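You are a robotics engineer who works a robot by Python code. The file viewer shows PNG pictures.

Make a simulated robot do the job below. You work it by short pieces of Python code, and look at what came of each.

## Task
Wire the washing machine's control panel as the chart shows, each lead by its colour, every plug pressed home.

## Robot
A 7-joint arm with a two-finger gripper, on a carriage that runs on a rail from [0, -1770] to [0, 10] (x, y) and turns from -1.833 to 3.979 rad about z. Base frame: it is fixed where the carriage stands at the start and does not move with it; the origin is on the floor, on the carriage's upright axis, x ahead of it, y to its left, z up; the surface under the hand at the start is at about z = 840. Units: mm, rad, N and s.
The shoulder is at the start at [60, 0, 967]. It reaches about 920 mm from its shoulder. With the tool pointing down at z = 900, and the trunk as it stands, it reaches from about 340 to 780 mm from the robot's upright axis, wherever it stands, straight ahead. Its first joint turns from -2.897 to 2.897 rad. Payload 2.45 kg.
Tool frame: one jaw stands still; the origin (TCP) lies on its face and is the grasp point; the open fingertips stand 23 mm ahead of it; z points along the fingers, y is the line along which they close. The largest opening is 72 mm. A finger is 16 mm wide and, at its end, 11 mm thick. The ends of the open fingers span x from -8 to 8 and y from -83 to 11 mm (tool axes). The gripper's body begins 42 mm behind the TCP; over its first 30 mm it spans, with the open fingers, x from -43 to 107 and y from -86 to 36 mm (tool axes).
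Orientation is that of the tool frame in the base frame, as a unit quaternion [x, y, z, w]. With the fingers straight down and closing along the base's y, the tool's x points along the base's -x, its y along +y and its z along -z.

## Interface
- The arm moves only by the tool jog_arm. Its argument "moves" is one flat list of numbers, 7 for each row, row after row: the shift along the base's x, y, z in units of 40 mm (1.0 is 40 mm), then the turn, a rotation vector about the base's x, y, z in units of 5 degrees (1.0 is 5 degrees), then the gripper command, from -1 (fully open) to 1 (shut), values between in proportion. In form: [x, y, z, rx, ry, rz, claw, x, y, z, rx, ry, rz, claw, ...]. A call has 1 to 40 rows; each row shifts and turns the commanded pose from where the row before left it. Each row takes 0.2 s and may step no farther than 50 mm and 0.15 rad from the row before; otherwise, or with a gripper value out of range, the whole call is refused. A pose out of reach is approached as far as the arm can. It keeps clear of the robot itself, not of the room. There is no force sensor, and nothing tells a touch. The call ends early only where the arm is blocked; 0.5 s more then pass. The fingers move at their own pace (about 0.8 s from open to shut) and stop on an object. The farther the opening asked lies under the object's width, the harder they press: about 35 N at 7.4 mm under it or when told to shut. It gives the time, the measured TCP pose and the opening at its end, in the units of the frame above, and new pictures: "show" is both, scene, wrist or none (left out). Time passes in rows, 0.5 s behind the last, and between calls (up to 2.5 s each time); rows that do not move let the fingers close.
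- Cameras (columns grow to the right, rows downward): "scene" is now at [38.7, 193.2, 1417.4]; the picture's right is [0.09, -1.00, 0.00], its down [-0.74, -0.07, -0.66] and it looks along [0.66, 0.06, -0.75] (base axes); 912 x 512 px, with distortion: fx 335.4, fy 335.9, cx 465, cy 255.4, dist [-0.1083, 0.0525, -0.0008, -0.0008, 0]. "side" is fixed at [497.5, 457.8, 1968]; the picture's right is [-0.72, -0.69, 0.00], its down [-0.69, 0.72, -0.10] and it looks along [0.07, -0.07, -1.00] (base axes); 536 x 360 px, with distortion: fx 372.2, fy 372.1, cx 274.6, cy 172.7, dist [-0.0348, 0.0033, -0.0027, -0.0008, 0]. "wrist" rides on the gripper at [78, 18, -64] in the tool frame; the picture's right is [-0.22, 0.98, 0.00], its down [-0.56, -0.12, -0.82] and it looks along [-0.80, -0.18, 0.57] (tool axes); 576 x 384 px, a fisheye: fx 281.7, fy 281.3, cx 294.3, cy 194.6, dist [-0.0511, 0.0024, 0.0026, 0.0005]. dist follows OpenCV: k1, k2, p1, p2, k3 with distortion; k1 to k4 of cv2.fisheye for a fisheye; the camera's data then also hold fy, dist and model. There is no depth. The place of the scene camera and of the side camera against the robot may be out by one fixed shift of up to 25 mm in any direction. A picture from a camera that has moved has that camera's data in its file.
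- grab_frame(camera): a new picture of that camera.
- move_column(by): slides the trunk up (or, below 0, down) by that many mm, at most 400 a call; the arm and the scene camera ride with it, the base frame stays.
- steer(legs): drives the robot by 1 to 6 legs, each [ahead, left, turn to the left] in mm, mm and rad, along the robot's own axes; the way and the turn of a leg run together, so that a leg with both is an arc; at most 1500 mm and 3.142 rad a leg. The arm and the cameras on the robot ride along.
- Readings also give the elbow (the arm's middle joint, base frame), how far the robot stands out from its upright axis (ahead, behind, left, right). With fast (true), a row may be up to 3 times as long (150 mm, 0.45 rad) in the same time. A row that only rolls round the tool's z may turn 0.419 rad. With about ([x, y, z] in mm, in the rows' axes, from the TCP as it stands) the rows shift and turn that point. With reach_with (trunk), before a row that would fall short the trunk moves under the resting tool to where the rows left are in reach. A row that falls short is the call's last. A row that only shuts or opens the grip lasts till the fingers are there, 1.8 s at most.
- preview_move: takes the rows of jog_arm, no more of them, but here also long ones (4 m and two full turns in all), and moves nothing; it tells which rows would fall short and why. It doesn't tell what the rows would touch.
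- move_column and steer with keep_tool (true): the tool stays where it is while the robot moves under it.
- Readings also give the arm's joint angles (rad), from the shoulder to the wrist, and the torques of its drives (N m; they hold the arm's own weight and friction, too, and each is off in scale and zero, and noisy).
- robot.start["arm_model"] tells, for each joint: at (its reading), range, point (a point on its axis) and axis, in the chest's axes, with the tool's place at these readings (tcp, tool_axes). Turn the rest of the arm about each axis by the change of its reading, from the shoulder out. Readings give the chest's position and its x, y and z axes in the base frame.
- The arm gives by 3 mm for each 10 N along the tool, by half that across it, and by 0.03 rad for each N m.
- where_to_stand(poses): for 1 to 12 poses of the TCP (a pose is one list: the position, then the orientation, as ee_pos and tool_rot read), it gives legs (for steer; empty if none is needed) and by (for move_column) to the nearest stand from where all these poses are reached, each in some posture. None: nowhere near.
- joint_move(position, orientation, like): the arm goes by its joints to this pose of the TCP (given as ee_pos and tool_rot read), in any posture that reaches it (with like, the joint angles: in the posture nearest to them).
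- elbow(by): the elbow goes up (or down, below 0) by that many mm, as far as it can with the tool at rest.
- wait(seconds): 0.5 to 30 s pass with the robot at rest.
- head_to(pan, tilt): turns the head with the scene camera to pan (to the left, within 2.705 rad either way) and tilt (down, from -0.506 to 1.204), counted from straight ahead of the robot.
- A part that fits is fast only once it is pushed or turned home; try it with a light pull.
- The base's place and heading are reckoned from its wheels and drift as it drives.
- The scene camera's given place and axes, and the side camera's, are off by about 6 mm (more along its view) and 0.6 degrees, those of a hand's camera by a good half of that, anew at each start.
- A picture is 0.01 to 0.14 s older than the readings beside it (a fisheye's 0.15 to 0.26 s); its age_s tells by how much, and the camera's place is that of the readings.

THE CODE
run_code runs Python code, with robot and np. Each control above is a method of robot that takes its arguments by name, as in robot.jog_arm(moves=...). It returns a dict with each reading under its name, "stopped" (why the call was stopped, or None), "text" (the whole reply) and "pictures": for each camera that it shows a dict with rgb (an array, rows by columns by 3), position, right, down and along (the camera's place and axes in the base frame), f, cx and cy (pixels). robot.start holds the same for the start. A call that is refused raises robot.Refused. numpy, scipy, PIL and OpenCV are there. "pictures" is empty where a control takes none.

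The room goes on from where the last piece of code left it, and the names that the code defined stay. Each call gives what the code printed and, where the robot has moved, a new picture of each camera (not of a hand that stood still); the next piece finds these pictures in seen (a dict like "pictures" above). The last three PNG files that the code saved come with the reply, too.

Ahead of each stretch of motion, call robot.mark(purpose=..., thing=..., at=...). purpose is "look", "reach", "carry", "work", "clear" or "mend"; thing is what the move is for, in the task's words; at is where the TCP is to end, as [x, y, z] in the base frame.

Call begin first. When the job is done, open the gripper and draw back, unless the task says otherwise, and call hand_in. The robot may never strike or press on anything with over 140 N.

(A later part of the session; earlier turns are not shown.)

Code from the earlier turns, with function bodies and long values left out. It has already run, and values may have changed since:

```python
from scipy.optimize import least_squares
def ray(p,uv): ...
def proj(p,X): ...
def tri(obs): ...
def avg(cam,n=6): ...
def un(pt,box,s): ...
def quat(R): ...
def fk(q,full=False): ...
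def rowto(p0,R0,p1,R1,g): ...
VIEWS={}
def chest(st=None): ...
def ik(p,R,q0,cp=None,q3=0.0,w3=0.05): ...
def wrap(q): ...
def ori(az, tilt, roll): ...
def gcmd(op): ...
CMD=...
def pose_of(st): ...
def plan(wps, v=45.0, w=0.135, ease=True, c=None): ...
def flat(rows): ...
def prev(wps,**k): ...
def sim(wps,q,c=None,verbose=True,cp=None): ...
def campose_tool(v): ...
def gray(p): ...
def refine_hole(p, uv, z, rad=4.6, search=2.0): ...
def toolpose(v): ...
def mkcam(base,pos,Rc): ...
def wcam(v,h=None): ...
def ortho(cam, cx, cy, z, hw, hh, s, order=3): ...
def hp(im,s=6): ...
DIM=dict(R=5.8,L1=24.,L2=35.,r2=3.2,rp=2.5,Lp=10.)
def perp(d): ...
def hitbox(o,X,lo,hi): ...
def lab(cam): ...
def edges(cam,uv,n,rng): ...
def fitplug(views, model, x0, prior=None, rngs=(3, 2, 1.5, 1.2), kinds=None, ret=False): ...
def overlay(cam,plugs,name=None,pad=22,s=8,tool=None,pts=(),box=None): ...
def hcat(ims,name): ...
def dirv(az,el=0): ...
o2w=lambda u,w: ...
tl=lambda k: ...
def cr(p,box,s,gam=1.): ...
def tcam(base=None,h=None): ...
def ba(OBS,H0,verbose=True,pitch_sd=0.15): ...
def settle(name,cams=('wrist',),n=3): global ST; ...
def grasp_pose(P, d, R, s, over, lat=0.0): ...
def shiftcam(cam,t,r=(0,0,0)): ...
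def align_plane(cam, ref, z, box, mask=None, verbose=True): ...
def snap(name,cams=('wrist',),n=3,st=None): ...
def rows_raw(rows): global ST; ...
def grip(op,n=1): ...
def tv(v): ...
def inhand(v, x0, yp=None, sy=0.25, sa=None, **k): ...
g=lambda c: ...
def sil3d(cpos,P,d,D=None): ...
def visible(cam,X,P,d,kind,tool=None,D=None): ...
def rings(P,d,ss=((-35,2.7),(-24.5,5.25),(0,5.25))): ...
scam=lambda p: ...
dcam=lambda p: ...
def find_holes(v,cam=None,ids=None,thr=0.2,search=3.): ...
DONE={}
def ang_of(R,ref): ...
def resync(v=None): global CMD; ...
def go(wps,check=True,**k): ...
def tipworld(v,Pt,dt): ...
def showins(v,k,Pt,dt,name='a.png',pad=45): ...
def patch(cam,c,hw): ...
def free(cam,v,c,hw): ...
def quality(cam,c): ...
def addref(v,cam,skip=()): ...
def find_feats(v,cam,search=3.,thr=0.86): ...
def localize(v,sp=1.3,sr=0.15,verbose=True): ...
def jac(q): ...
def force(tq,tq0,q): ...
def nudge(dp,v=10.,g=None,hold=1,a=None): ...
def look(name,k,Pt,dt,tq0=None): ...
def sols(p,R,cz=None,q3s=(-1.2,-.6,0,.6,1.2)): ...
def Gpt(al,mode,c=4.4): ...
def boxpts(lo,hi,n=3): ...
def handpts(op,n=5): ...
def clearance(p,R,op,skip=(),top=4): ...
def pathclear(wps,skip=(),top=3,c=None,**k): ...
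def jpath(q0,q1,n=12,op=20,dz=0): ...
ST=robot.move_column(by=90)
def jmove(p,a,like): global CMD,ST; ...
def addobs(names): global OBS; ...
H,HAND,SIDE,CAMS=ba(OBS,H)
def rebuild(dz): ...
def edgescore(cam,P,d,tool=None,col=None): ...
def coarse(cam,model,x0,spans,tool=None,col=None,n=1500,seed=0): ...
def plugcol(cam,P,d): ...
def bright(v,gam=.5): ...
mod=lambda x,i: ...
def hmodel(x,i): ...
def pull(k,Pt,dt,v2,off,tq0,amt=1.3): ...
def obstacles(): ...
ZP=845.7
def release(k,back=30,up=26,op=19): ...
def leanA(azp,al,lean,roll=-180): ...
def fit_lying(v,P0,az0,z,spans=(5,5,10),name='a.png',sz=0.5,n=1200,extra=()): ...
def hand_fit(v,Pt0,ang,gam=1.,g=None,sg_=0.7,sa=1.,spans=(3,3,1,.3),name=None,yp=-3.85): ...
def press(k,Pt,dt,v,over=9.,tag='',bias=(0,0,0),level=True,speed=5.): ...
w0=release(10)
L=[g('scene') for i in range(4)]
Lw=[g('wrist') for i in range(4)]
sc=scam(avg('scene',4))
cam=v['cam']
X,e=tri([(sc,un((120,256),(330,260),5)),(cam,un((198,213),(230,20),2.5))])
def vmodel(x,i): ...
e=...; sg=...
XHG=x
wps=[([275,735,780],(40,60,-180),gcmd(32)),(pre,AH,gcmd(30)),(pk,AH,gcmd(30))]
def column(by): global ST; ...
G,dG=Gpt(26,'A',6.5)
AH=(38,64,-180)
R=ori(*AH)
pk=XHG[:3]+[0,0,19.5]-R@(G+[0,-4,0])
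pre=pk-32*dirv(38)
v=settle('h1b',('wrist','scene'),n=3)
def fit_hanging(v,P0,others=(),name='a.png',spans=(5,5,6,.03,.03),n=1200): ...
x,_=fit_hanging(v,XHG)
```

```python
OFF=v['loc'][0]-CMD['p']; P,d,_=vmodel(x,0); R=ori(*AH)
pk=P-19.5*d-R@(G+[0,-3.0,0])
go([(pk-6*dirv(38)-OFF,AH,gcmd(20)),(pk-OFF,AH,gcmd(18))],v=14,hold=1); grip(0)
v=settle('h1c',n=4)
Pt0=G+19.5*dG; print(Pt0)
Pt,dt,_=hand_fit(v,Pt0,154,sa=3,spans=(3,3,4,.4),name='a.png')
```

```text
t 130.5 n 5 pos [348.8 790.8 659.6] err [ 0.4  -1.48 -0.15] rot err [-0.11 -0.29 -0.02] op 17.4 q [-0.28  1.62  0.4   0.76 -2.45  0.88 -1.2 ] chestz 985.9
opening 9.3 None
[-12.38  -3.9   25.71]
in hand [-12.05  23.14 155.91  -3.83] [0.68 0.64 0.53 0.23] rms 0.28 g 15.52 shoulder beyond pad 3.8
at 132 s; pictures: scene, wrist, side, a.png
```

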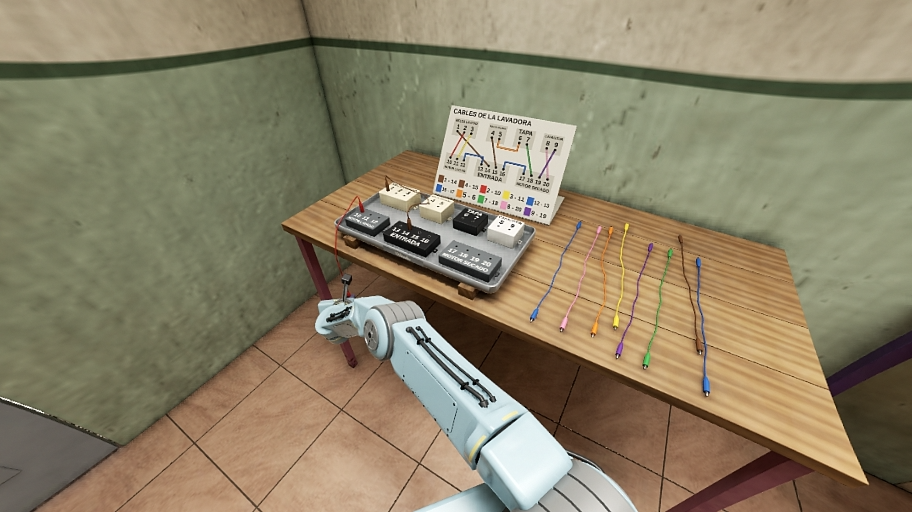

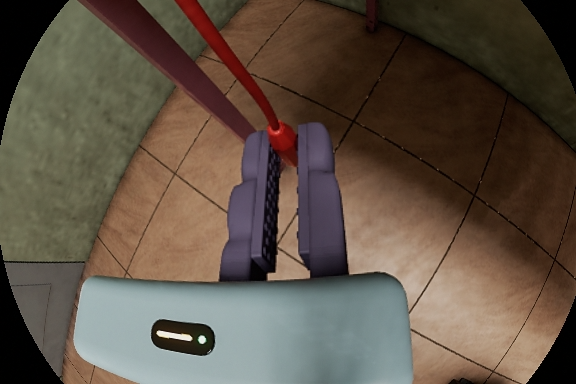

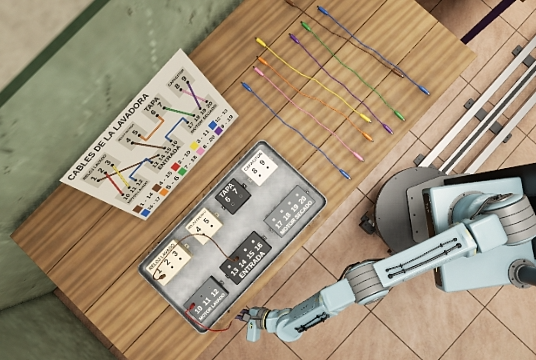

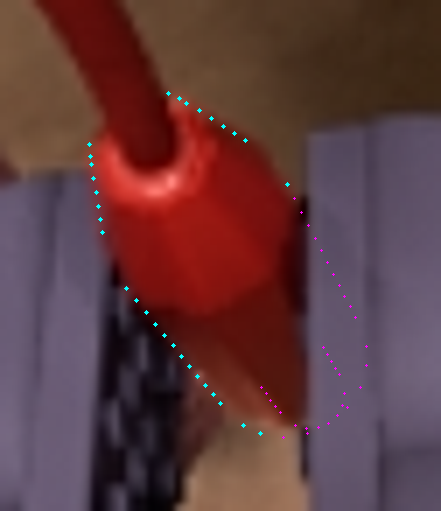

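```python
def insert_pose(k,Pt,dt,az):
    ang=np.degrees(np.arctan2(dt[2],dt[0])); a=(az,ang-90,-180) if ang>90 else (az,90-ang,0); R=ori(*a); return H[k]-R@Pt,a
OFF=np.array([0.2,0.4,0.5]); home,AI=insert_pose(2,Pt,dt,51); print(home,AI,ori(*AI)@dt,clearance(home,ori(*AI),9))
robot.mark(purpose="carry",thing="red lead to socket 2",at=[float(x) for x in home])
wps=[([310,776,715],(40,62,-180),1),([278,768,860],(46,58,-180),1),([320,790,1010],(54,60,-180),1),([470,818,1050],(58,65,-180),1),([562,765,1015],(53,AI[1],-180),1),(home+[0,0,25]-OFF,AI,1)]
print(prev(wps,v=36),pathclear(wps,v=36)); _=sim(wps,ST['joint angles'])
go(wps,v=36); v=settle('i2a',('wrist','side'),n=3); localize(v)
Pt2,dt2,im=hand_fit(v,Pt,AI[1]+90,sa=3,spans=(1.5,1.5,2,.2))
tip,dw=tipworld(v,Pt2,dt2); print('tip-hole',tip-H[2],dw)
hcat([im,ortho(dcam(v['pics']['side']),500,740,900,150,150,2.5)],'a.png')
```

```text
[591.98 750.7  939.56] (51, np.float64(65.91422492663824), -180) [ 0.  0. -1.] [(3.8, 'fix', 'blk1'), (3.8, 'mov', 'blk1'), (11.4, 'mov', 'plug1'), (20.4, 'wrist', 'plug14')]
(21, 'every row is in reach') [(13.6, 'mov', 'plug1'), (25.4, 'fix', 'plug1'), (25.6, 'cam', 'table')]
[310, 776, 715] (40, 62, -180) [-0.28  1.4   0.39  1.11 -2.48  0.96 -1.12] err 0.0 step 0.16
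[278, 768, 860] (46, 58, -180) [-0.23  1.07  0.45  1.36 -2.27  0.86 -1.28] err 0.0 step 0.09
[320, 790, 1010] (54, 60, -180) [-0.13  0.92  0.53  1.2  -1.89  0.64 -1.75] err 0.0 step 0.15
[470, 818, 1050] (58, 65, -180) [-0.02  1.22  0.84  0.5  -1.41  0.58 -2.74] err 0.0 step 0.34
[562, 765, 1015] (53, np.float64(65.91422492663824), -180) [ 0.11  1.25  0.79  0.54 -1.39  0.46 -2.67] err 0.0 step 0.05
[591.78 750.3  964.06] (51, np.float64(65.91422492663824), -180) [ 0.13  1.32  0.73  0.53 -1.4   0.38 -2.58] err 0.0 step 0.06
t 136.6 n 21 pos [592.6 752.5 965.4] err [0.82 2.2  1.34] rot err [-0.22  0.16  0.17] op 9.3 q [ 0.12  1.35  0.79  0.47 -1.4   0.42 -2.68] chestz 985.7
feats 12 holes [5] rms 0.11 true [592.42 752.93 966.63] +- [0.14 0.17 0.19] true-cmd [0.64 2.64 2.57] [-0.21  0.15  0.12] true-read [-0.08  0.53  0.73]
in hand [-11.92  23.7  154.43  -3.84] [0.72 0.7  0.39 0.25] rms 0.26 g 16.77 shoulder beyond pad 3.8
tip-hole [ 0.84  2.78 17.  ] [ 0.01  0.02 -1.  ]
at 137 s; pictures: scene, wrist, side, a.png
```

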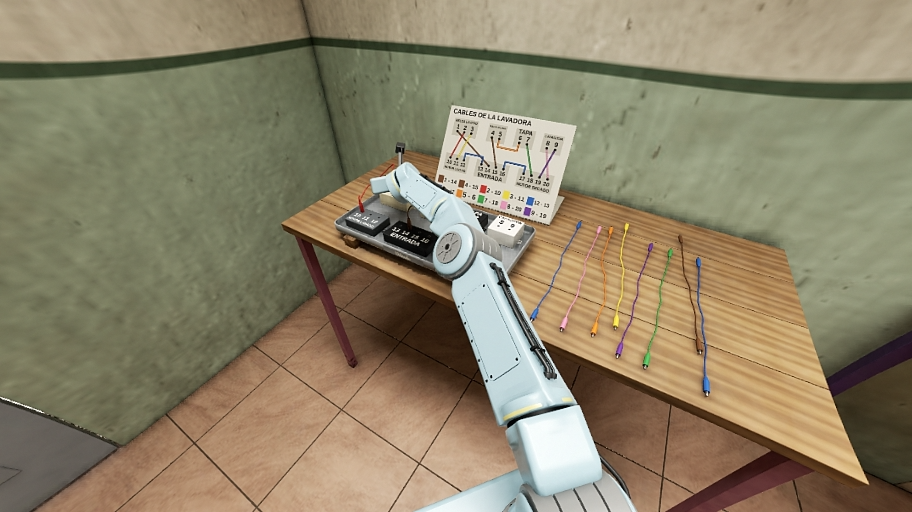

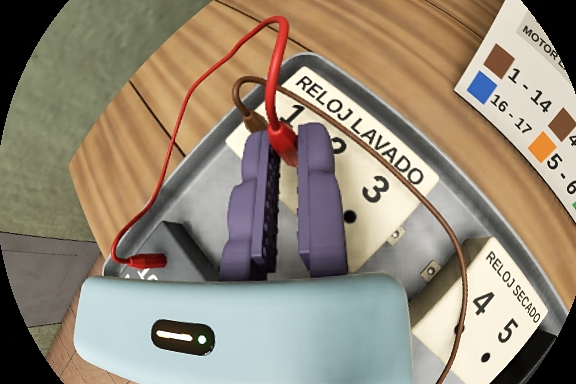

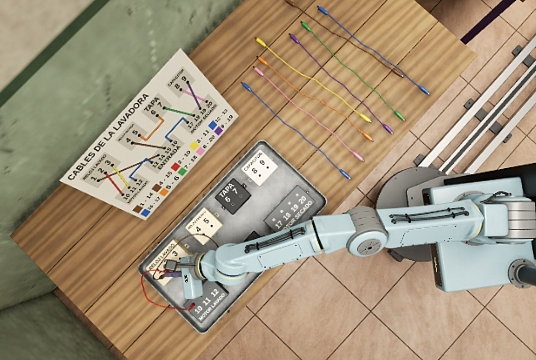

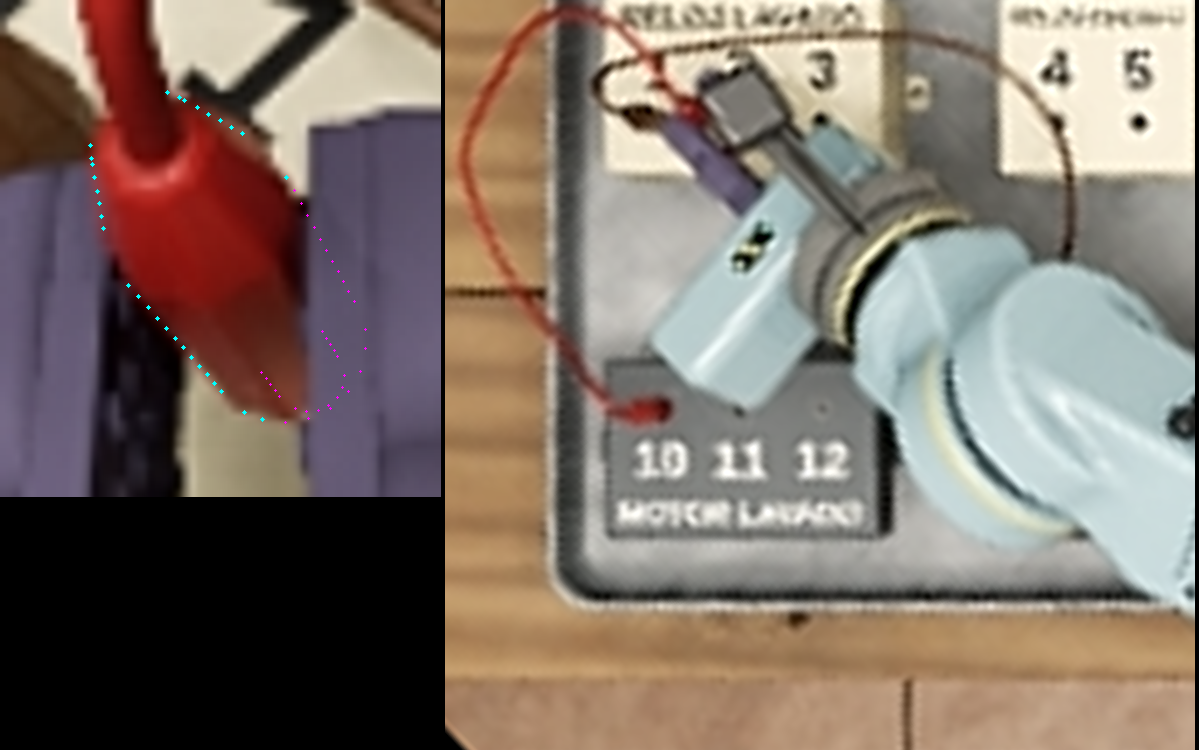

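```python
Pt,dt=Pt2,dt2
angof=lambda d:np.degrees(np.arctan2(d[2],d[0]))
v2,e2,off,tq0=press(2,Pt,dt,v,over=8.5)
_,_,im2=hand_fit(v2,Pt,angof(dt),sa=3,spans=(1,1,1,.2),name='a.png')
if e2[2]<-9: v3,e3=pull(2,Pt,dt,v2,off,tq0,amt=1.2)
```

```text
i2_p nf 8 tip-hole [-0.08 -0.7  -9.82] axis [0.85 1.03] true-cmd [ 0.15  1.36 10.86] F [-3.43 -1.76 15.45] [  2.29 -19.87   1.69  -2.71] op 9.3
   lag [-0.49 -1.28  8.3 ]
in hand [-12.7   24.27 154.32  -3.97] [0.84 0.84 0.47 0.3 ] rms 0.32 g 16.41 shoulder beyond pad 4.8
i2_q nf 8 tip-hole [-0.13 -0.78 -9.9 ] axis [0.52 0.55] true-cmd [0.75 2.83 1.45] F [1.04 4.87 2.23] [  2.92 -31.17   3.38  -6.66] op 9.3
   lag [ 0.11  0.19 -1.11]
at 141 s; pictures: scene, wrist, side, a.png
```

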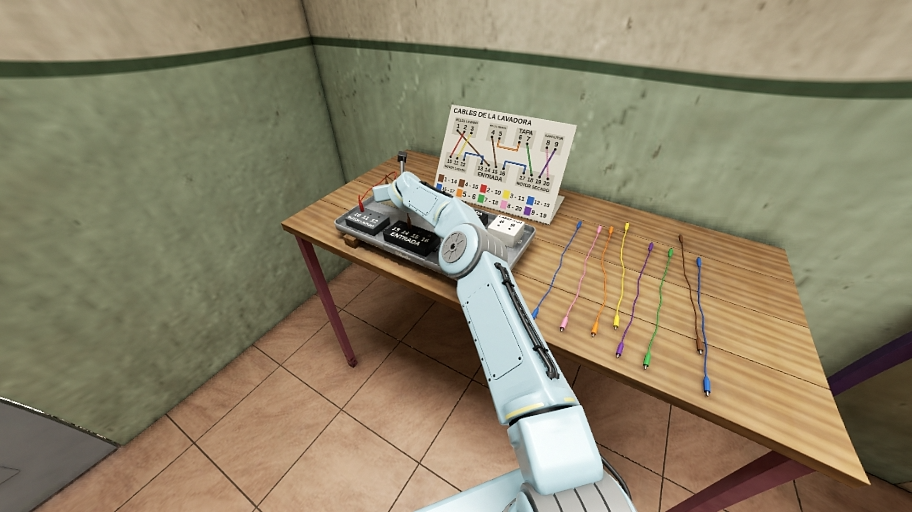

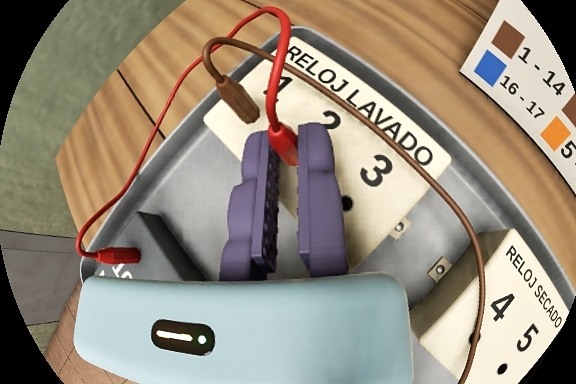

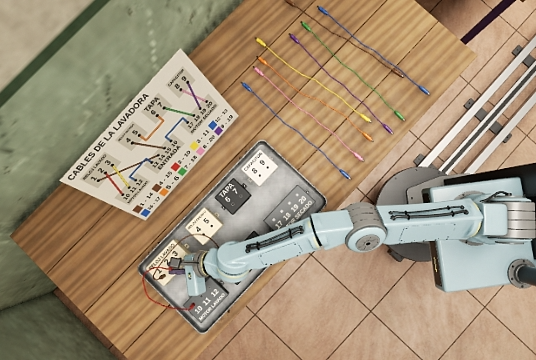

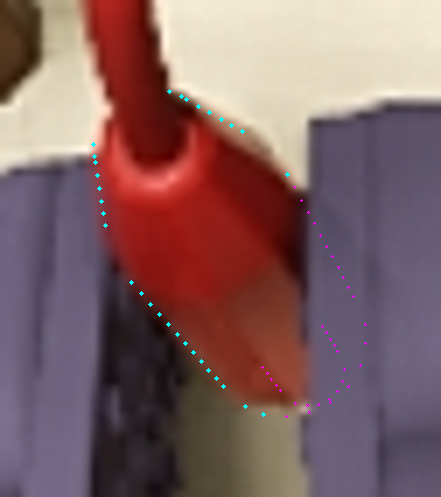

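```python
DONE[2]='red'
nudge(np.array([0,0,-1.0]),v=4,hold=0)
w0=release(2,op=17)
PY=np.array([479.0,63.7,ZP]); azp=186.6; G,dG=Gpt(28,'A',4.2); A1=(azp-180,-28,-180); R=ori(*A1); pk=PY-19*dirv(azp)-R@(G+[0,-2.8,0]); print(pk,clearance(pk,R,18))
robot.mark(purpose="reach",thing="yellow lead, near plug",at=[float(x) for x in pk])
wps=w0+[([530,650,1045],(40,58,-180),gcmd(18)),([490,400,1060],(18,30,-180),gcmd(18)),([495,130,980],(8,-12,-180),gcmd(18)),(pk+[0,0,30],A1,gcmd(18))]
print(prev(wps),pathclear(wps,skip=('plug2',))); _=sim(wps,ST['joint angles'])
go(wps,v=45); v=settle('g4a',('wrist','side')); localize(v)
P,azp,im=fit_lying(v,PY,186.6,ZP,name=None)
hcat([im,ortho(dcam(v['pics']['side']),520,740,920,180,150,2.5)],'a.png')
```

```text
opening 17.0 None
[502.35  59.66 865.56] [(0.7, 'fix', 'table'), (0.7, 'mov', 'table'), (29.6, 'cam', 'table'), (31.5, 'fix', 'frame')]
(19, 'would fall short: row 18, 19 (row 18: joint 7 at its end (1 is at the shoulder); short by 11.0 mm and 0.035 rad; another posture of the arm reaches the last pose; with reach_with the robot looks for a place from which the rows are in reach)') [(10.3, 'fix', 'blk1'), (10.3, 'mov', 'blk1'), (24.0, 'mov', 'plug1')]
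[589.75 742.5  940.41] [  51.01   64.69 -179.98] [ 0.16  1.31  0.73  0.63 -1.55  0.36 -2.42] err 0.0 step 0.07
[573.94 721.85 963.41] [  51.01   64.69 -179.98] [ 0.22  1.18  0.67  0.88 -1.82  0.35 -2.04] err 0.0 step 0.38
[530, 650, 1045] (40, 58, -180) [ 0.27  0.85  0.62  1.24 -1.73  0.6  -1.96] err 0.0 step 0.13
[490, 400, 1060] (18, 30, -180) [ 0.71  0.47  0.76  1.72 -1.1   0.88 -2.33] err 0.0 step 0.11
[495, 130, 980] (8, -12, -180) [ 1.52  0.98  1.43  1.75 -1.41  1.81 -2.87] err 0.0 step 0.24
[502.35  59.66 895.56] (6.599999999999994, -28, -180) [ 1.57  1.21  1.36  1.69 -1.57  2.03 -3.  ] err 5.7 step 0.11
Traceback (most recent call last):
  File "code68", line 9, in <module>
    go(wps,v=45); v=settle('g4a',('wrist','side')); localize(v)
    ~~^^^^^^^^^^
  File "code31", line 14, in go
    if 'every row is in reach' not in t: raise RuntimeError(t)
                                         ^^^^^^^^^^^^^^^^^^^^^
RuntimeError: would fall short: row 18, 19 (row 18: joint 7 at its end (1 is at the shoulder); short by 11.0 mm and 0.035 rad; another posture of the arm reaches the last pose; with reach_with the robot looks for a place from which the rows are in reach)
at 143 s; pictures: scene, wrist, side
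```

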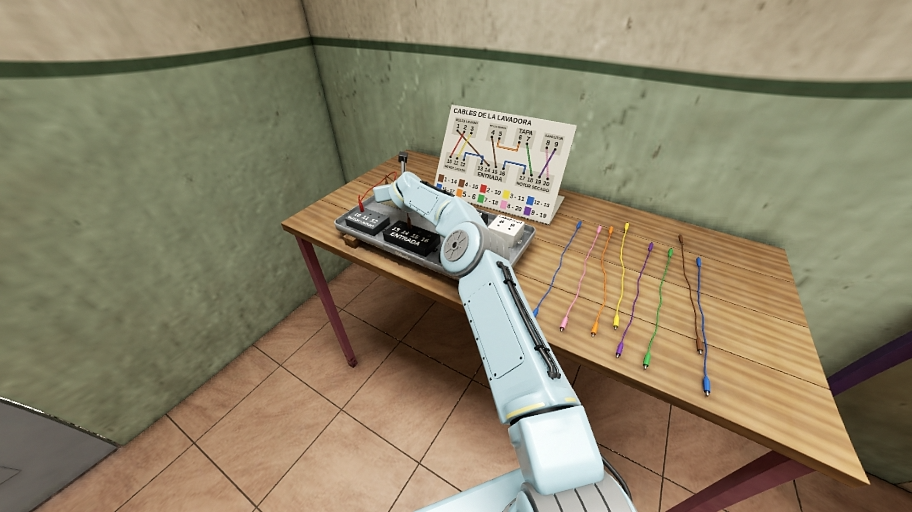

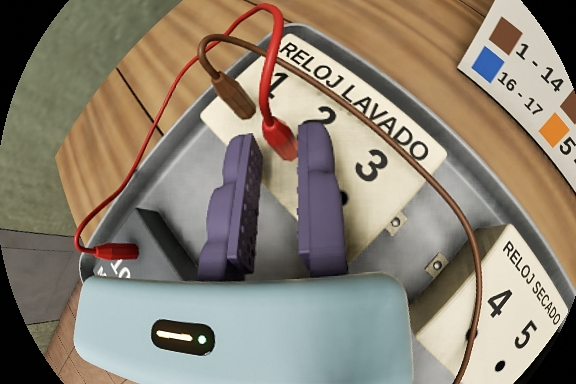

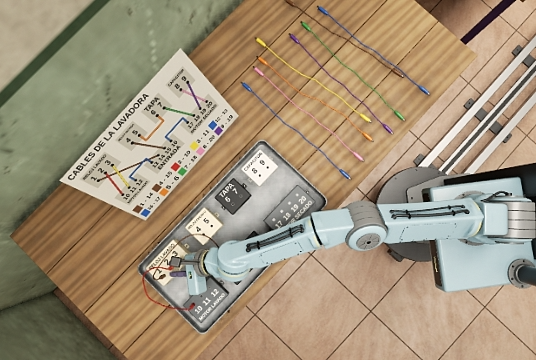

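```python
def ikb(p,a,q3=-0.6,w=(-2.2,-1.4,0.3),cz=None):
    c,C=chest(); cp=c.copy(); cp[2]=cz or c[2]
    q,e=ik(np.array(p,float),ori(*a),np.r_[0.3,0.8,q3,1.4,w],cp=cp,q3=q3,w3=1); return q,e
def jclear(q0,q1,op=18,n=14,skip=()):
    c,C=chest(); best=[]; zs=[]
    for s in np.linspace(0,1,n):
        p,R=fk(np.array(q0)*(1-s)+np.array(q1)*s); best+=clearance(c+C@p,C@R,op,skip,top=1); zs.append((c+C@p).round(0))
    return sorted(best)[:2],np.array(zs)[1::3].tolist()
ph=pk+[0,0,75]
for q3 in(-.3,-.6,-.9): print(ikb(ph,A1,q3),ikb(pk,A1,q3)[0])
wr=w0+[([540,680,1030],(46,60,-180),gcmd(17))]; qa=sim(wr,ST['joint angles'],verbose=False); print(qa)
qj=ikb(ph,A1,-.6)[0]; print(jclear(qa,qj))
```

```text
(array([ 0.65,  0.68, -0.3 ,  1.62, -2.55, -1.62,  0.26]), np.float64(2.4335242157201906e-14)) [ 0.65  0.79 -0.3   1.67 -2.59 -1.42  0.16]
(array([ 0.46,  0.73, -0.6 ,  1.62, -2.38, -1.66,  0.11]), np.float64(3.065542059526349e-11)) [ 0.46  0.86 -0.6   1.67 -2.36 -1.48 -0.01]
(array([ 0.3 ,  0.84, -0.9 ,  1.62, -2.16, -1.75, -0.03]), np.float64(2.2680577328703835e-14)) [ 0.3   0.98 -0.9   1.67 -2.1  -1.6  -0.16]
[ 0.26  0.95  0.66  1.12 -1.72  0.51 -2.05]
([(-29.2, 'fix', 'blk8'), (-4.6, 'fix', 'blk8')], [[560.0, 665.0, 1022.0], [599.0, 587.0, 976.0], [611.0, 447.0, 920.0], [583.0, 256.0, 898.0], [502.0, 60.0, 941.0]])
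at 143 s; pictures: none, as the robot has not moved
```

```python
gq=gcmd(18)
for dl in(0,8,16,25,35):
  for t1 in(70,80):
    wps=w0+[([530,660,1030],(51+dl,t1,-180),gq),([490,450,1070],(41+dl,50,-180),gq),([490,270,1050],(24+dl*.7,15,-180),gq),([497,120,975],(10,-15,-180),gq),(pk+[0,0,30],A1,gq),(pk,A1,gq)]
    print(dl,t1,str(prev(wps))[:110])
for st,aa in(([470,330,1130],(25,55,-180)),([480,250,1100],(15,45,-180))):
    wr=w0+[([530,660,1040],(46,60,-180),gq),(st,aa,gq)]; qa=sim(wr,ST['joint angles'],verbose=False); print(qa,jclear(qa,qj))
```

```text
0 70 (22, 'every row is in reach')
0 80 (22, 'would fall short: row 4, 20 (row 4: joint 5 at its end (1 is at the shoulder); short by 14.0 mm and 0.03
8 70 (22, 'every row is in reach')
8 80 (23, 'would fall short: row 21 (row 21: joint 7 at its end (1 is at the shoulder); short by 32.0 mm and 0.087 
16 70 (23, 'every row is in reach')
16 80 (24, 'every row is in reach')
25 70 (25, 'every row is in reach')
25 80 (26, 'every row is in reach')
35 70 (27, 'every row is in reach')
35 80 (28, 'every row is in reach')
[ 0.75  0.11  0.54  2.07 -1.55  0.25 -1.64] ([(69.3, 'fix', 'table'), (72.4, 'fix', 'table')], [[493.0, 329.0, 1122.0], [540.0, 310.0, 1076.0], [553.0, 259.0, 1009.0], [536.0, 171.0, 950.0], [502.0, 60.0, 941.0]])
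[ 0.99  0.1   0.63  2.11 -0.98  0.32 -2.2 ] ([(67.9, 'fix', 'table'), (73.3, 'fix', 'table')], [[512.0, 251.0, 1104.0], [572.0, 251.0, 1087.0], [581.0, 233.0, 1026.0], [548.0, 169.0, 955.0], [502.0, 60.0, 941.0]])
at 143 s; pictures: scene, wrist, side
```

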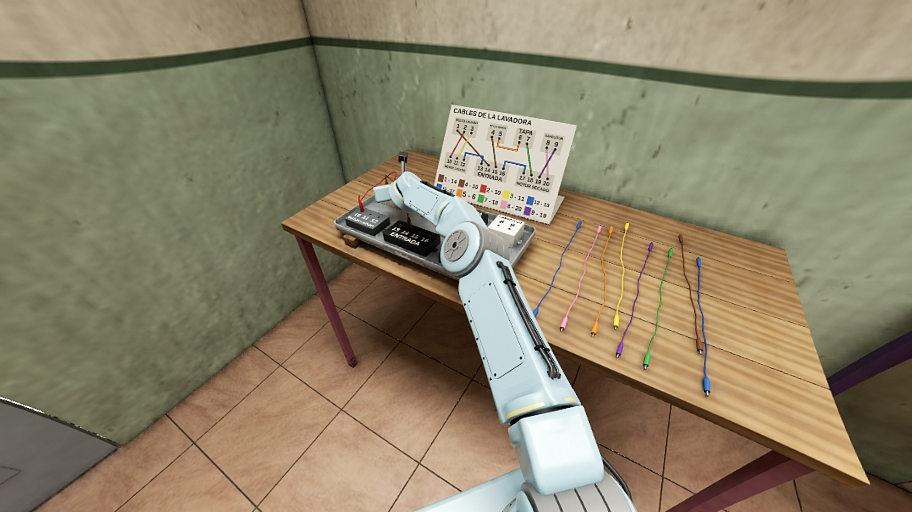

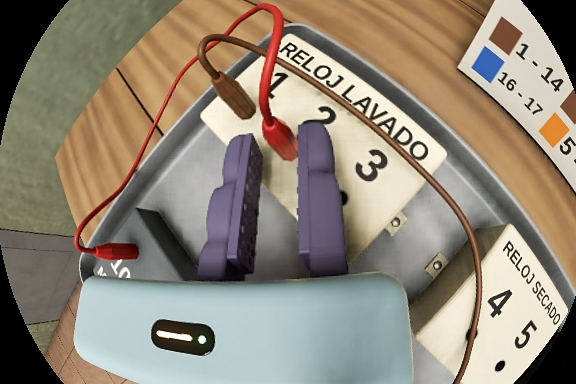

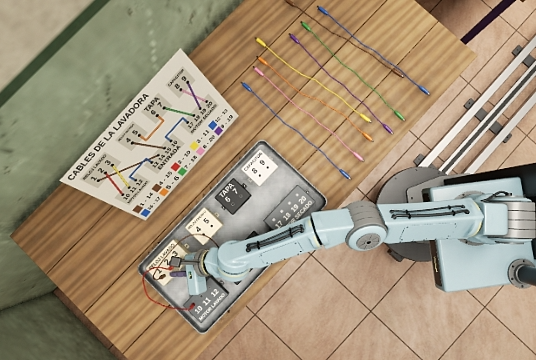

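```python
dl=16
wps=w0+[([530,660,1035],(51+dl*.8,70,-180),gq),([490,450,1070],(41+dl,50,-180),gq),([490,270,1050],(24+dl*.7,15,-180),gq),([497,120,975],(10,-15,-180),gq),(pk+[0,0,30],A1,gq)]
print(pathclear(wps,skip=('plug2',)))
go(wps,v=45); v=settle('g4a',('wrist','side')); localize(v)
P,azp,im=fit_lying(v,PY,186.6,ZP,name=None)
hcat([im,ortho(dcam(v['pics']['side']),520,740,920,180,150,2.5)],'a.png')
```

```text
[(10.3, 'fix', 'blk1'), (10.3, 'mov', 'blk1'), (23.9, 'mov', 'plug1')]
t 147.9 n 22 pos [500.7  56.4 897.9] err [-1.65 -3.26  2.34] rot err [-0.03 -0.07 -0.09] op 17.0 q [ 0.51  0.78 -0.53  1.66 -2.43 -1.52  0.07] chestz 984.9
feats 0 holes [] rms 0.00 true [501.81  58.38 898.05] +- [1.3 1.3 1.3] true-cmd [-0.54 -1.28  2.49] [-0.18 -0.17 -0.  ] true-read [ 0.91  1.58 -0.05]
plug [479.06  64.03 186.09 845.7 ] [0.49 0.09 0.2  0.29] rms 0.36 score 15.0
at 148 s; pictures: scene, wrist, side, a.png
```

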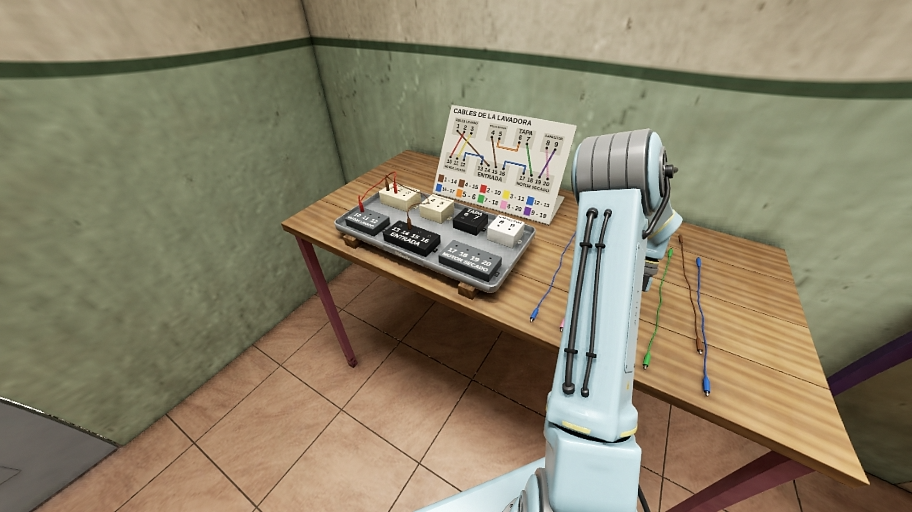

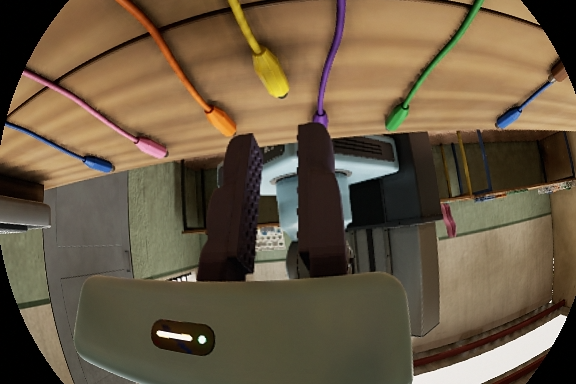

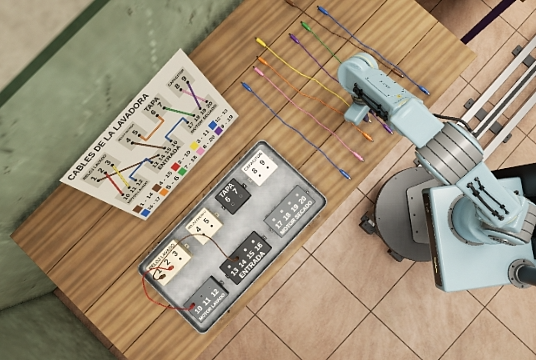

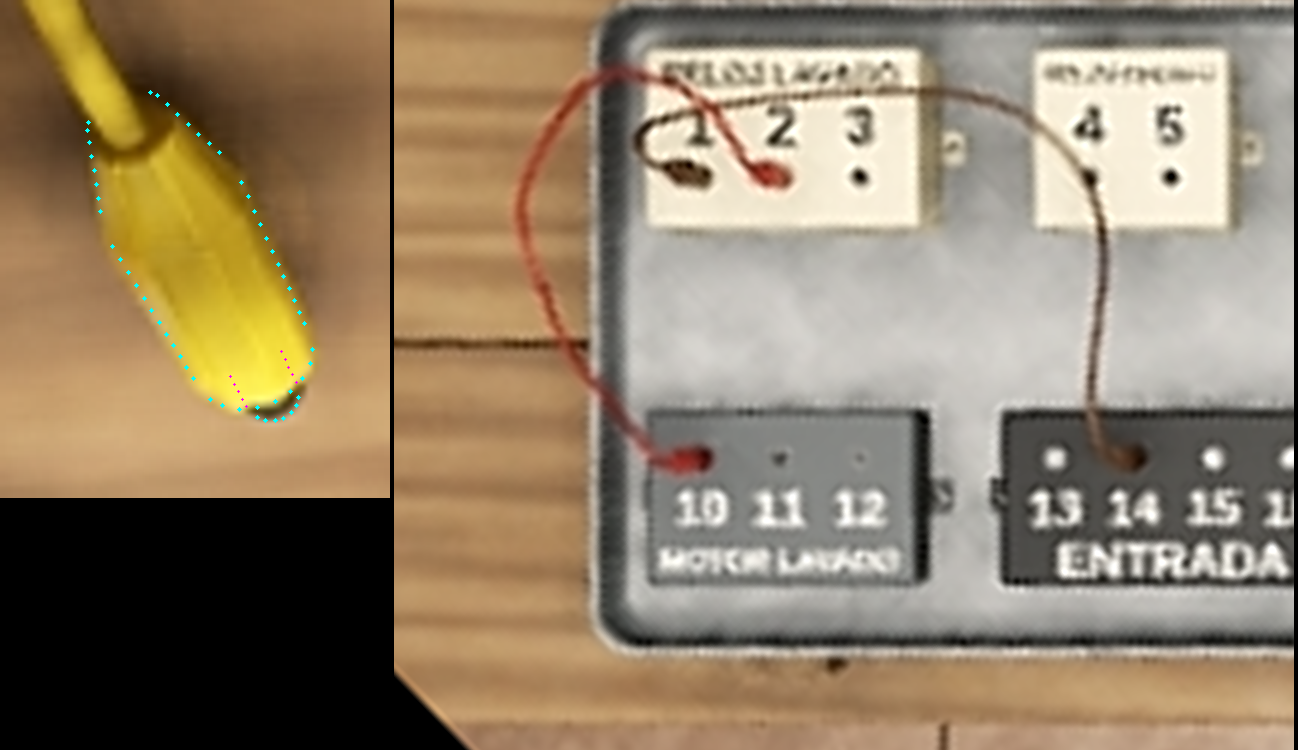

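```python
def grasp_lying(v,P,azp,al=28,s=19.,c=4.2,gap=2.6,op=18,a=None):
    global OFF
    OFF=v['loc'][0]-CMD['p']; a=a or (azp-180+360*np.round((CMD['a'][0]-azp+180)/360),-al,CMD['a'][2]); R=ori(*a); G,dG=Gpt(al,'A',c)
    pk=P-s*dirv(azp)-R@(G+[0,-gap,0]); print('grasp',pk,clearance(pk,R,op,top=3))
    go([(pk+[0,0,8]-OFF,a,gcmd(op)),(pk-OFF,a,gcmd(op))],v=12,hold=1); grip(0)
    return G+s*dG,dG
Pt0,dG=grasp_lying(v,P,186.3,op=17)
v=settle('g4b',n=4); Pt,dt,_=hand_fit(v,Pt0,152,gam=.7,name='a.png'); print(Pt0)
OFF=np.array([0.2,0.6,0.5]); home,AI=insert_pose(11,Pt,dt,52); print(home,AI,clearance(home,ori(*AI),9))
for dl in(0,10,20):
    wps=[(CMD['p']+[-12,0,60],(6,-16,-180),1),([430,70,1070],(8+dl*.5,15,-180),1),([335,150,1215],(15+dl,45,-180),1),([305,400,1195],(40+dl,58,-180),1),([312,670,1075],(52+dl*.5,60,-180),1),([345,738,1025],(54,61,-180),1),([430,745,980],AI,1),(home+[0,0,24]-OFF,AI,1),(home-[0,0,9],AI,1)]
    print(dl,prev(wps,v=40))
```

```text
grasp [502.37  60.07 865.57] [(0.7, 'fix', 'table'), (0.7, 'mov', 'table'), (29.6, 'cam', 'table')]
t 149.5 n 5 pos [502.1  60.3 864.6] err [-0.81 -1.05  1.52] rot err [-0.14 -0.07  0.23] op 17.0 q [ 0.51  0.84 -0.52  1.67 -2.43 -1.45  0.03] chestz 985.0
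opening 8.6 None
in hand [-10.71  25.86 152.11  -3.66] [0.81 0.85 0.5  0.29] rms 0.30 g 17.81 shoulder beyond pad 3.7
[-10.75  -3.9   28.21]
[478.4  754.57 924.19] (52, np.float64(62.10990103279977), -180) [(3.7, 'fix', 'blk10'), (3.7, 'mov', 'blk10'), (10.4, 'box', 'blk13'), (13.3, 'mov', 'plug10')]
0 (33, 'every row is in reach')
10 (33, 'every row is in reach')
20 (33, 'every row is in reach')
at 151 s; pictures: scene, wrist, side, a.png
```

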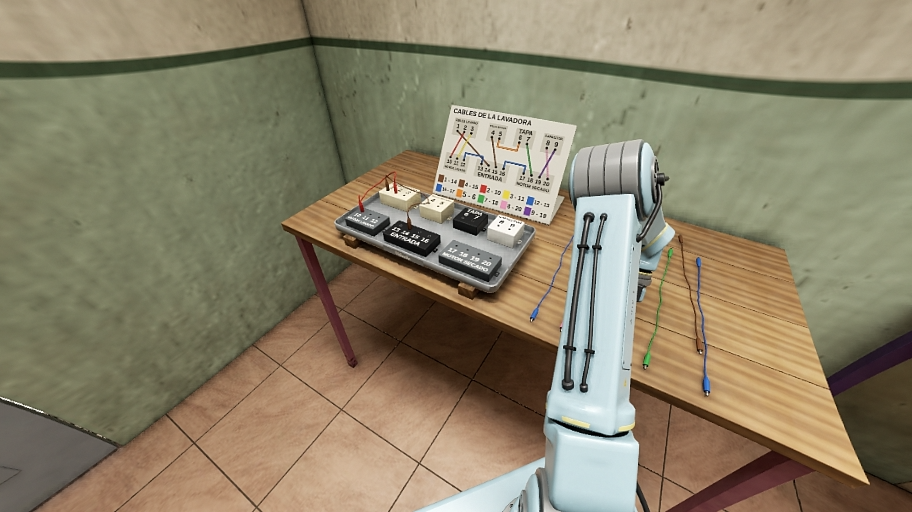

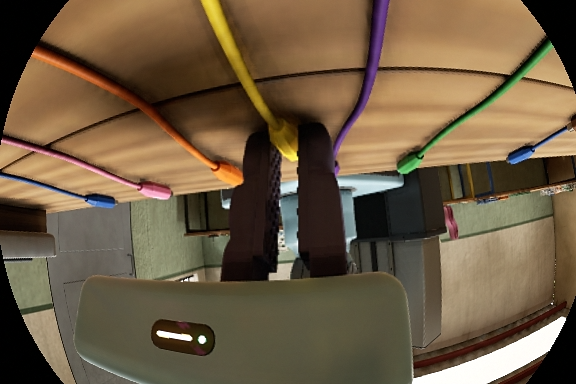

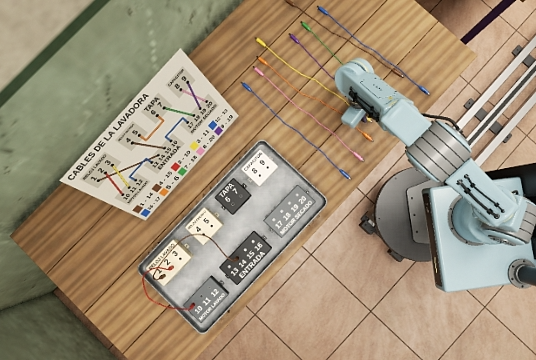

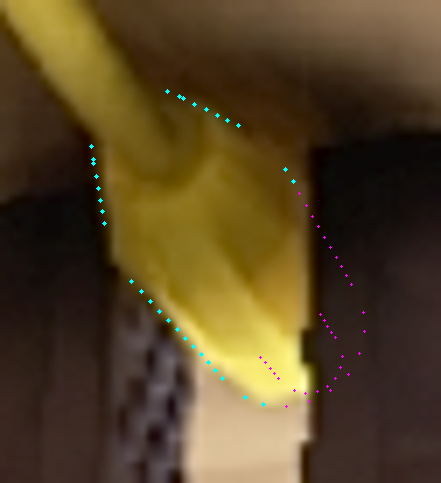

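```python
Pt=np.array([-10.7,-3.8,27.3]); home,AI=insert_pose(11,Pt,dG,52); dl=10
robot.mark(purpose="carry",thing="yellow lead to socket 11",at=[float(x) for x in home])
wps=[(CMD['p']+[-12,0,60],(6,-16,-180),1),([430,70,1070],(8+dl*.5,15,-180),1),([335,150,1220],(15+dl,45,-180),1),([300,400,1200],(40+dl,58,-180),1),([312,670,1075],(52+dl*.5,60,-180),1),([345,738,1025],(54,61,-180),1),([430,745,980],AI,1),(home+[0,0,24]-OFF,AI,1)]
go(wps,v=35)
def hover(k,Pt,dt,tag='a',cams=('wrist','side','scene'),spans=(2,2,3,.2),sa=3):
    v=settle('i%d%s'%(k,tag),cams,n=3); localize(v)
    P2,d2,im=hand_fit(v,Pt,angof(dt),sa=sa,spans=spans)
    tip,dw=tipworld(v,P2,d2); print('tip-hole',tip-H[k],'axis deg',dw[:2]*57.3)
    hcat([im,ortho(dcam(v['pics']['side']),510,H[k][1],915,150,170,2.2)],'a.png'); return v,P2,d2
v,Pt,dt=hover(11,Pt,dG)
```

```text
t 159.9 n 36 pos [476.7 752.5 948. ] err [-0.85 -0.41 -0.39] rot err [-0.02 -0.16 -0.03] op 8.6 q [-0.63  1.45 -1.49  1.07 -0.82 -0.76 -0.63] chestz 984.4
feats 4 holes [3, 13] rms 0.07 true [477.54 754.05 950.33] +- [0.24 0.23 0.29] true-cmd [-0.01  1.14  1.94] [-0.03 -0.03 -0.06] true-read [0.44 1.15 0.43]
in hand [-10.52  25.11 154.56  -3.41] [0.91 0.98 0.53 0.33] rms 0.29 g 17.23 shoulder beyond pad 3.2
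tip-hole [-1.28 -1.53 16.72] axis deg [-1.55 -2.05]
at 161 s; pictures: scene, wrist, side, a.png
```

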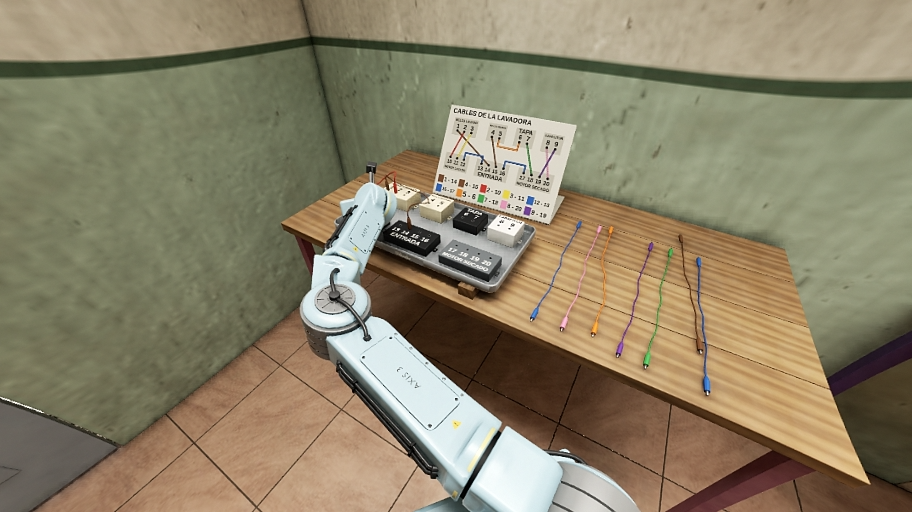

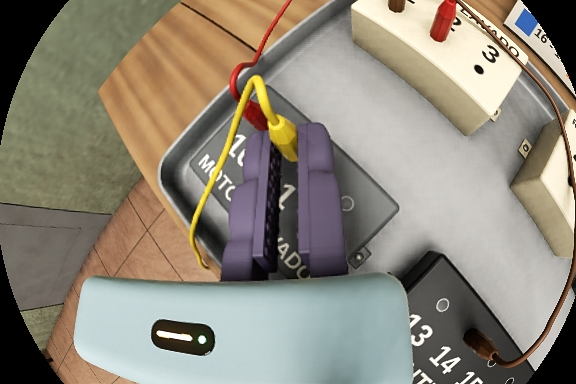

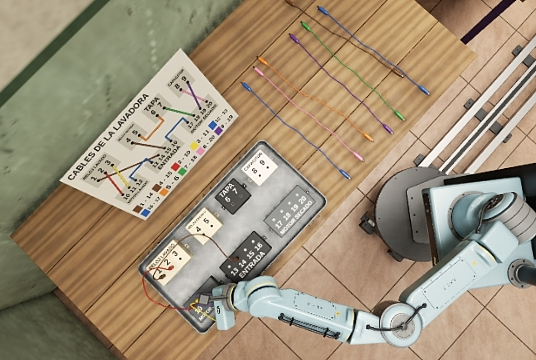

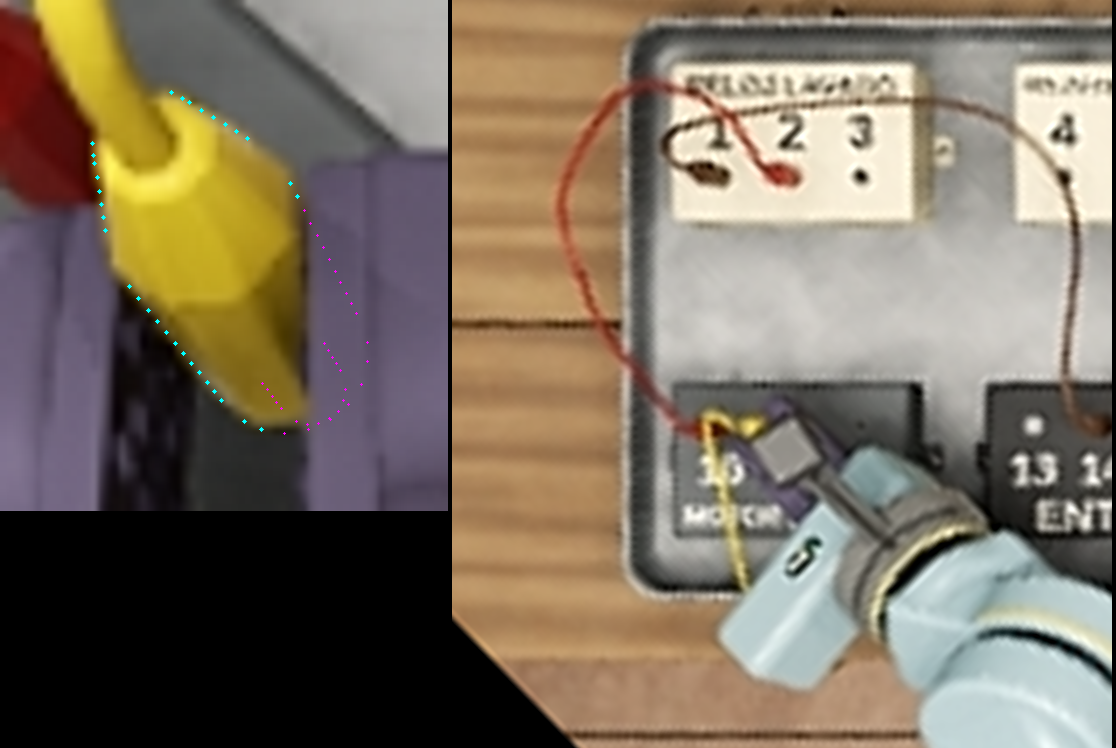

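```python
def octa(cam,P,d,phi,tool,ref=np.array([0,1.,0]),Ro=5.3):
    # edge samples of the faceted sleeve: points, tangents, visibility, weight
    e1=ref-(ref@d)*d; e1/=np.linalg.norm(e1); e2=np.cross(d,e1); o=cam['position']
    an=phi+np.pi/8+np.arange(8)*np.pi/4; U=np.cos(an)[:,None]*e1+np.sin(an)[:,None]*e2; Nf=np.cos(an+np.pi/8)[:,None]*e1+np.sin(an+np.pi/8)[:,None]*e2
    V0=P+Ro*U; V1=V0-DIM['L1']*d; V2=P-DIM['L2']*d+DIM['r2']*U; m=(Ro-DIM['r2'])/(DIM['L2']-DIM['L1'])
    fs=np.sum((o-V0)*Nf,1)>0; ft=np.sum((o-V1)*(Nf-m*d),1)>0; ff=(o-P)@d>0; fr=(o-V2[0])@d<0
    X=[];T=[];ok=[];W=[]
    def seg(a,b,n,f1,f2):
        for t in (np.arange(n)+.5)/n*.8+.1: X.append(a+t*(b-a)); T.append((b-a)/np.linalg.norm(b-a)); ok.append(f1 or f2); W.append(1. if f1!=f2 else .7)
    for i in range(8):
        j=(i+1)%8
        seg(V0[i],V1[i],9,fs[i],fs[i-1]); seg(V1[i],V2[i],4,ft[i],ft[i-1]); seg(V0[i],V0[j],3,fs[i],ff); seg(V1[i],V1[j],2,fs[i],ft[i]); seg(V2[i],V2[j],1,ft[i],fr)
    X=np.array(X); ok=np.array(ok)&visible(cam,X,P,d,np.array(['x']*len(X)),tool)
    return X,np.array(T),ok,np.array(W)
def ofit(cam,tool,model,x0,prior,rngs=(1.8,1.3,1,1)):
    x=np.array(x0,float)
    for rng in rngs:
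        X,T,ok,W=octa(cam,*model(x),tool); uv=proj(cam,X); t=proj(cam,X+.2*T)-uv; t/=np.linalg.norm(t,axis=1)[:,None]; n=np.c_[-t[:,1],t[:,0]]
        off,g=edges(cam,uv,n,rng); u=uv+off[:,None]*n; w=ok*W*np.clip(g/8,0,1)*(np.abs(off)<rng*.95)
        s=least_squares(lambda x:np.r_[np.sum((proj(cam,octa(cam,*model(x),None)[0])-u)*n,1)*w/.35,prior(x)],x,loss='cauchy',f_scale=1.2); x=s.x
    r=np.sum((proj(cam,octa(cam,*model(x),None)[0])-u)*n,1); score=np.sum(w*np.exp(-.5*(r/.4)**2))
    return x,np.sqrt(np.diag(np.linalg.pinv(s.jac.T@s.jac))),score
def omodel(x):
    a=np.radians(x[2]); d=np.array([np.cos(a),np.radians(x[5]),np.sin(a)]); return np.array([x[0],x[3],x[1]]),d/np.linalg.norm(d),np.radians(x[4])
def hand_ofit(v,Pt0,dt0,gam=1.,yp=None,sa=3,starts=5,draw=True):
    c=bright(v,gam); t=tv(v)[1]; yp=0.55-v['op']/2 if yp is None else yp; ang=angof(dt0); res=[]; rs=np.random.RandomState(1)
    for i in range(starts):
        for ph in(0,-14,14):
            x0=np.array([Pt0[0],Pt0[2],ang,yp,ph,0])+(rs.randn(6)*[.8,.8,1.2,.1,3,0] if i else 0)
            res.append(ofit(c,t,omodel,x0,lambda x:np.array([(x[3]-yp)/.3,(x[2]-ang)/sa,x[5]/.6,x[4]/25])))
    res.sort(key=lambda r:-r[2]); x,sg,sc=res[0]; P,d,ph=omodel(x)
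    tips=np.array([omodel(r[0])[0]+9.9*omodel(r[0])[1] for r in res[:4]])
    print('octa',x,'score %.1f'%sc,'tips',tips[:,[0,2]].round(1).tolist(),'beyond pad %.1f'%(P@d-max(np.array([8,0,23])@d,np.array([-8,0,23])@d)))
    X,T,ok,W=octa(c,P,d,ph,t); return P,d,overlay(c,[],pts=[X[ok]],pad=10,s=10)
ims=[]
for nm,P_,a_ in(('i1h',[-16.7,0,24],170),('i14_q',[-11.4,0,26.8],156),('i10_q',[-10,0,26.6],155.7),('i2_q',[-11.9,0,23.7],154.4)):
    k=int(nm[1:].split('_')[0].rstrip('h')); p,R=VIEWS[nm]['loc']; print(nm,'truth',R.T@(H[k]-p),angof(R.T@[0,0,-1.]))
    _,_,im=hand_ofit(VIEWS[nm],P_,dirv(0,a_)[[0,1,2]],starts=2); ims.append(im)
Pt3,dt3,im=hand_ofit(v,Pt,dt,starts=3); hcat(ims[1:]+[im],'a.png')
```

```text
i1h truth [-15.88  -4.12  23.21] 169.85045152604252
octa [-14.71  22.4  168.61  -3.89   1.49  -1.78] score 26.4 tips [[-24.4, 24.4], [-24.6, 23.6], [-23.8, 25.1], [-25.0, 24.9]] beyond pad 6.6
i14_q truth [-11.29  -3.73  26.13] 155.64919715431145
octa [ -8.07  24.51 155.53  -3.68   2.16  -1.58] score 36.7 tips [[-17.1, 28.6], [-17.3, 28.4], [-17.4, 27.2], [-17.3, 28.5]] beyond pad 0.8
i10_q truth [-10.11  -3.87  26.53] 155.34898272502969
octa [ -8.03  24.95 154.67  -3.76   2.92  -1.32] score 40.1 tips [[-17.0, 29.2], [-16.8, 29.1], [-17.2, 29.3], [-17.1, 29.3]] beyond pad 1.0
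i2_q truth [-11.57  -4.22  24.44] 155.1867790471365
octa [-10.49  23.08 152.39  -4.29  11.45  -1.65] score 43.9 tips [[-19.3, 27.7], [-19.2, 27.6], [-19.3, 27.7], [-19.4, 27.7]] beyond pad 2.4
octa [ -8.37  23.65 153.41  -3.32  -1.55  -0.75] score 42.0 tips [[-17.2, 28.1], [-17.3, 28.1], [-17.7, 28.6], [-18.0, 28.8]] beyond pad 0.7
at 161 s; pictures: none, as the robot has not moved
```

```python
Pt[1]=-3.55
def seat(k,Pt,dt,v,over=8.5,amt=1.5,**kw):
    v2,e2,off,tq0=press(k,Pt,dt,v,over=over,**kw)
    P2,d2,im2=hand_fit(v2,Pt,angof(dt),sa=3,spans=(1,1,1,.2),name='a.png')
    ST8.update(v2=v2,e2=e2,off=off,tq0=tq0)
    if e2[2]<-9: v3,e3=pull(k,Pt,dt,v2,off,tq0,amt=amt); return e3[2]<-9
    return False
ST8={}
print(seat(11,Pt,dt,v))
```

```text
i11_p nf 4 tip-hole [ 0.12 -0.48 -8.47] axis [0.68 1.06] true-cmd [-0.28  0.12 11.56] F [-2.13  0.02 20.1 ] [  1.64 -15.56  -1.39   0.08] op 8.6
   lag [-0.27 -1.02  9.62]
in hand [-10.98  24.46 156.88  -3.38] [0.73 0.74 0.54 0.25] rms 0.25 g 17.37 shoulder beyond pad 3.3
False
at 164 s; pictures: scene, wrist, side, a.png
```

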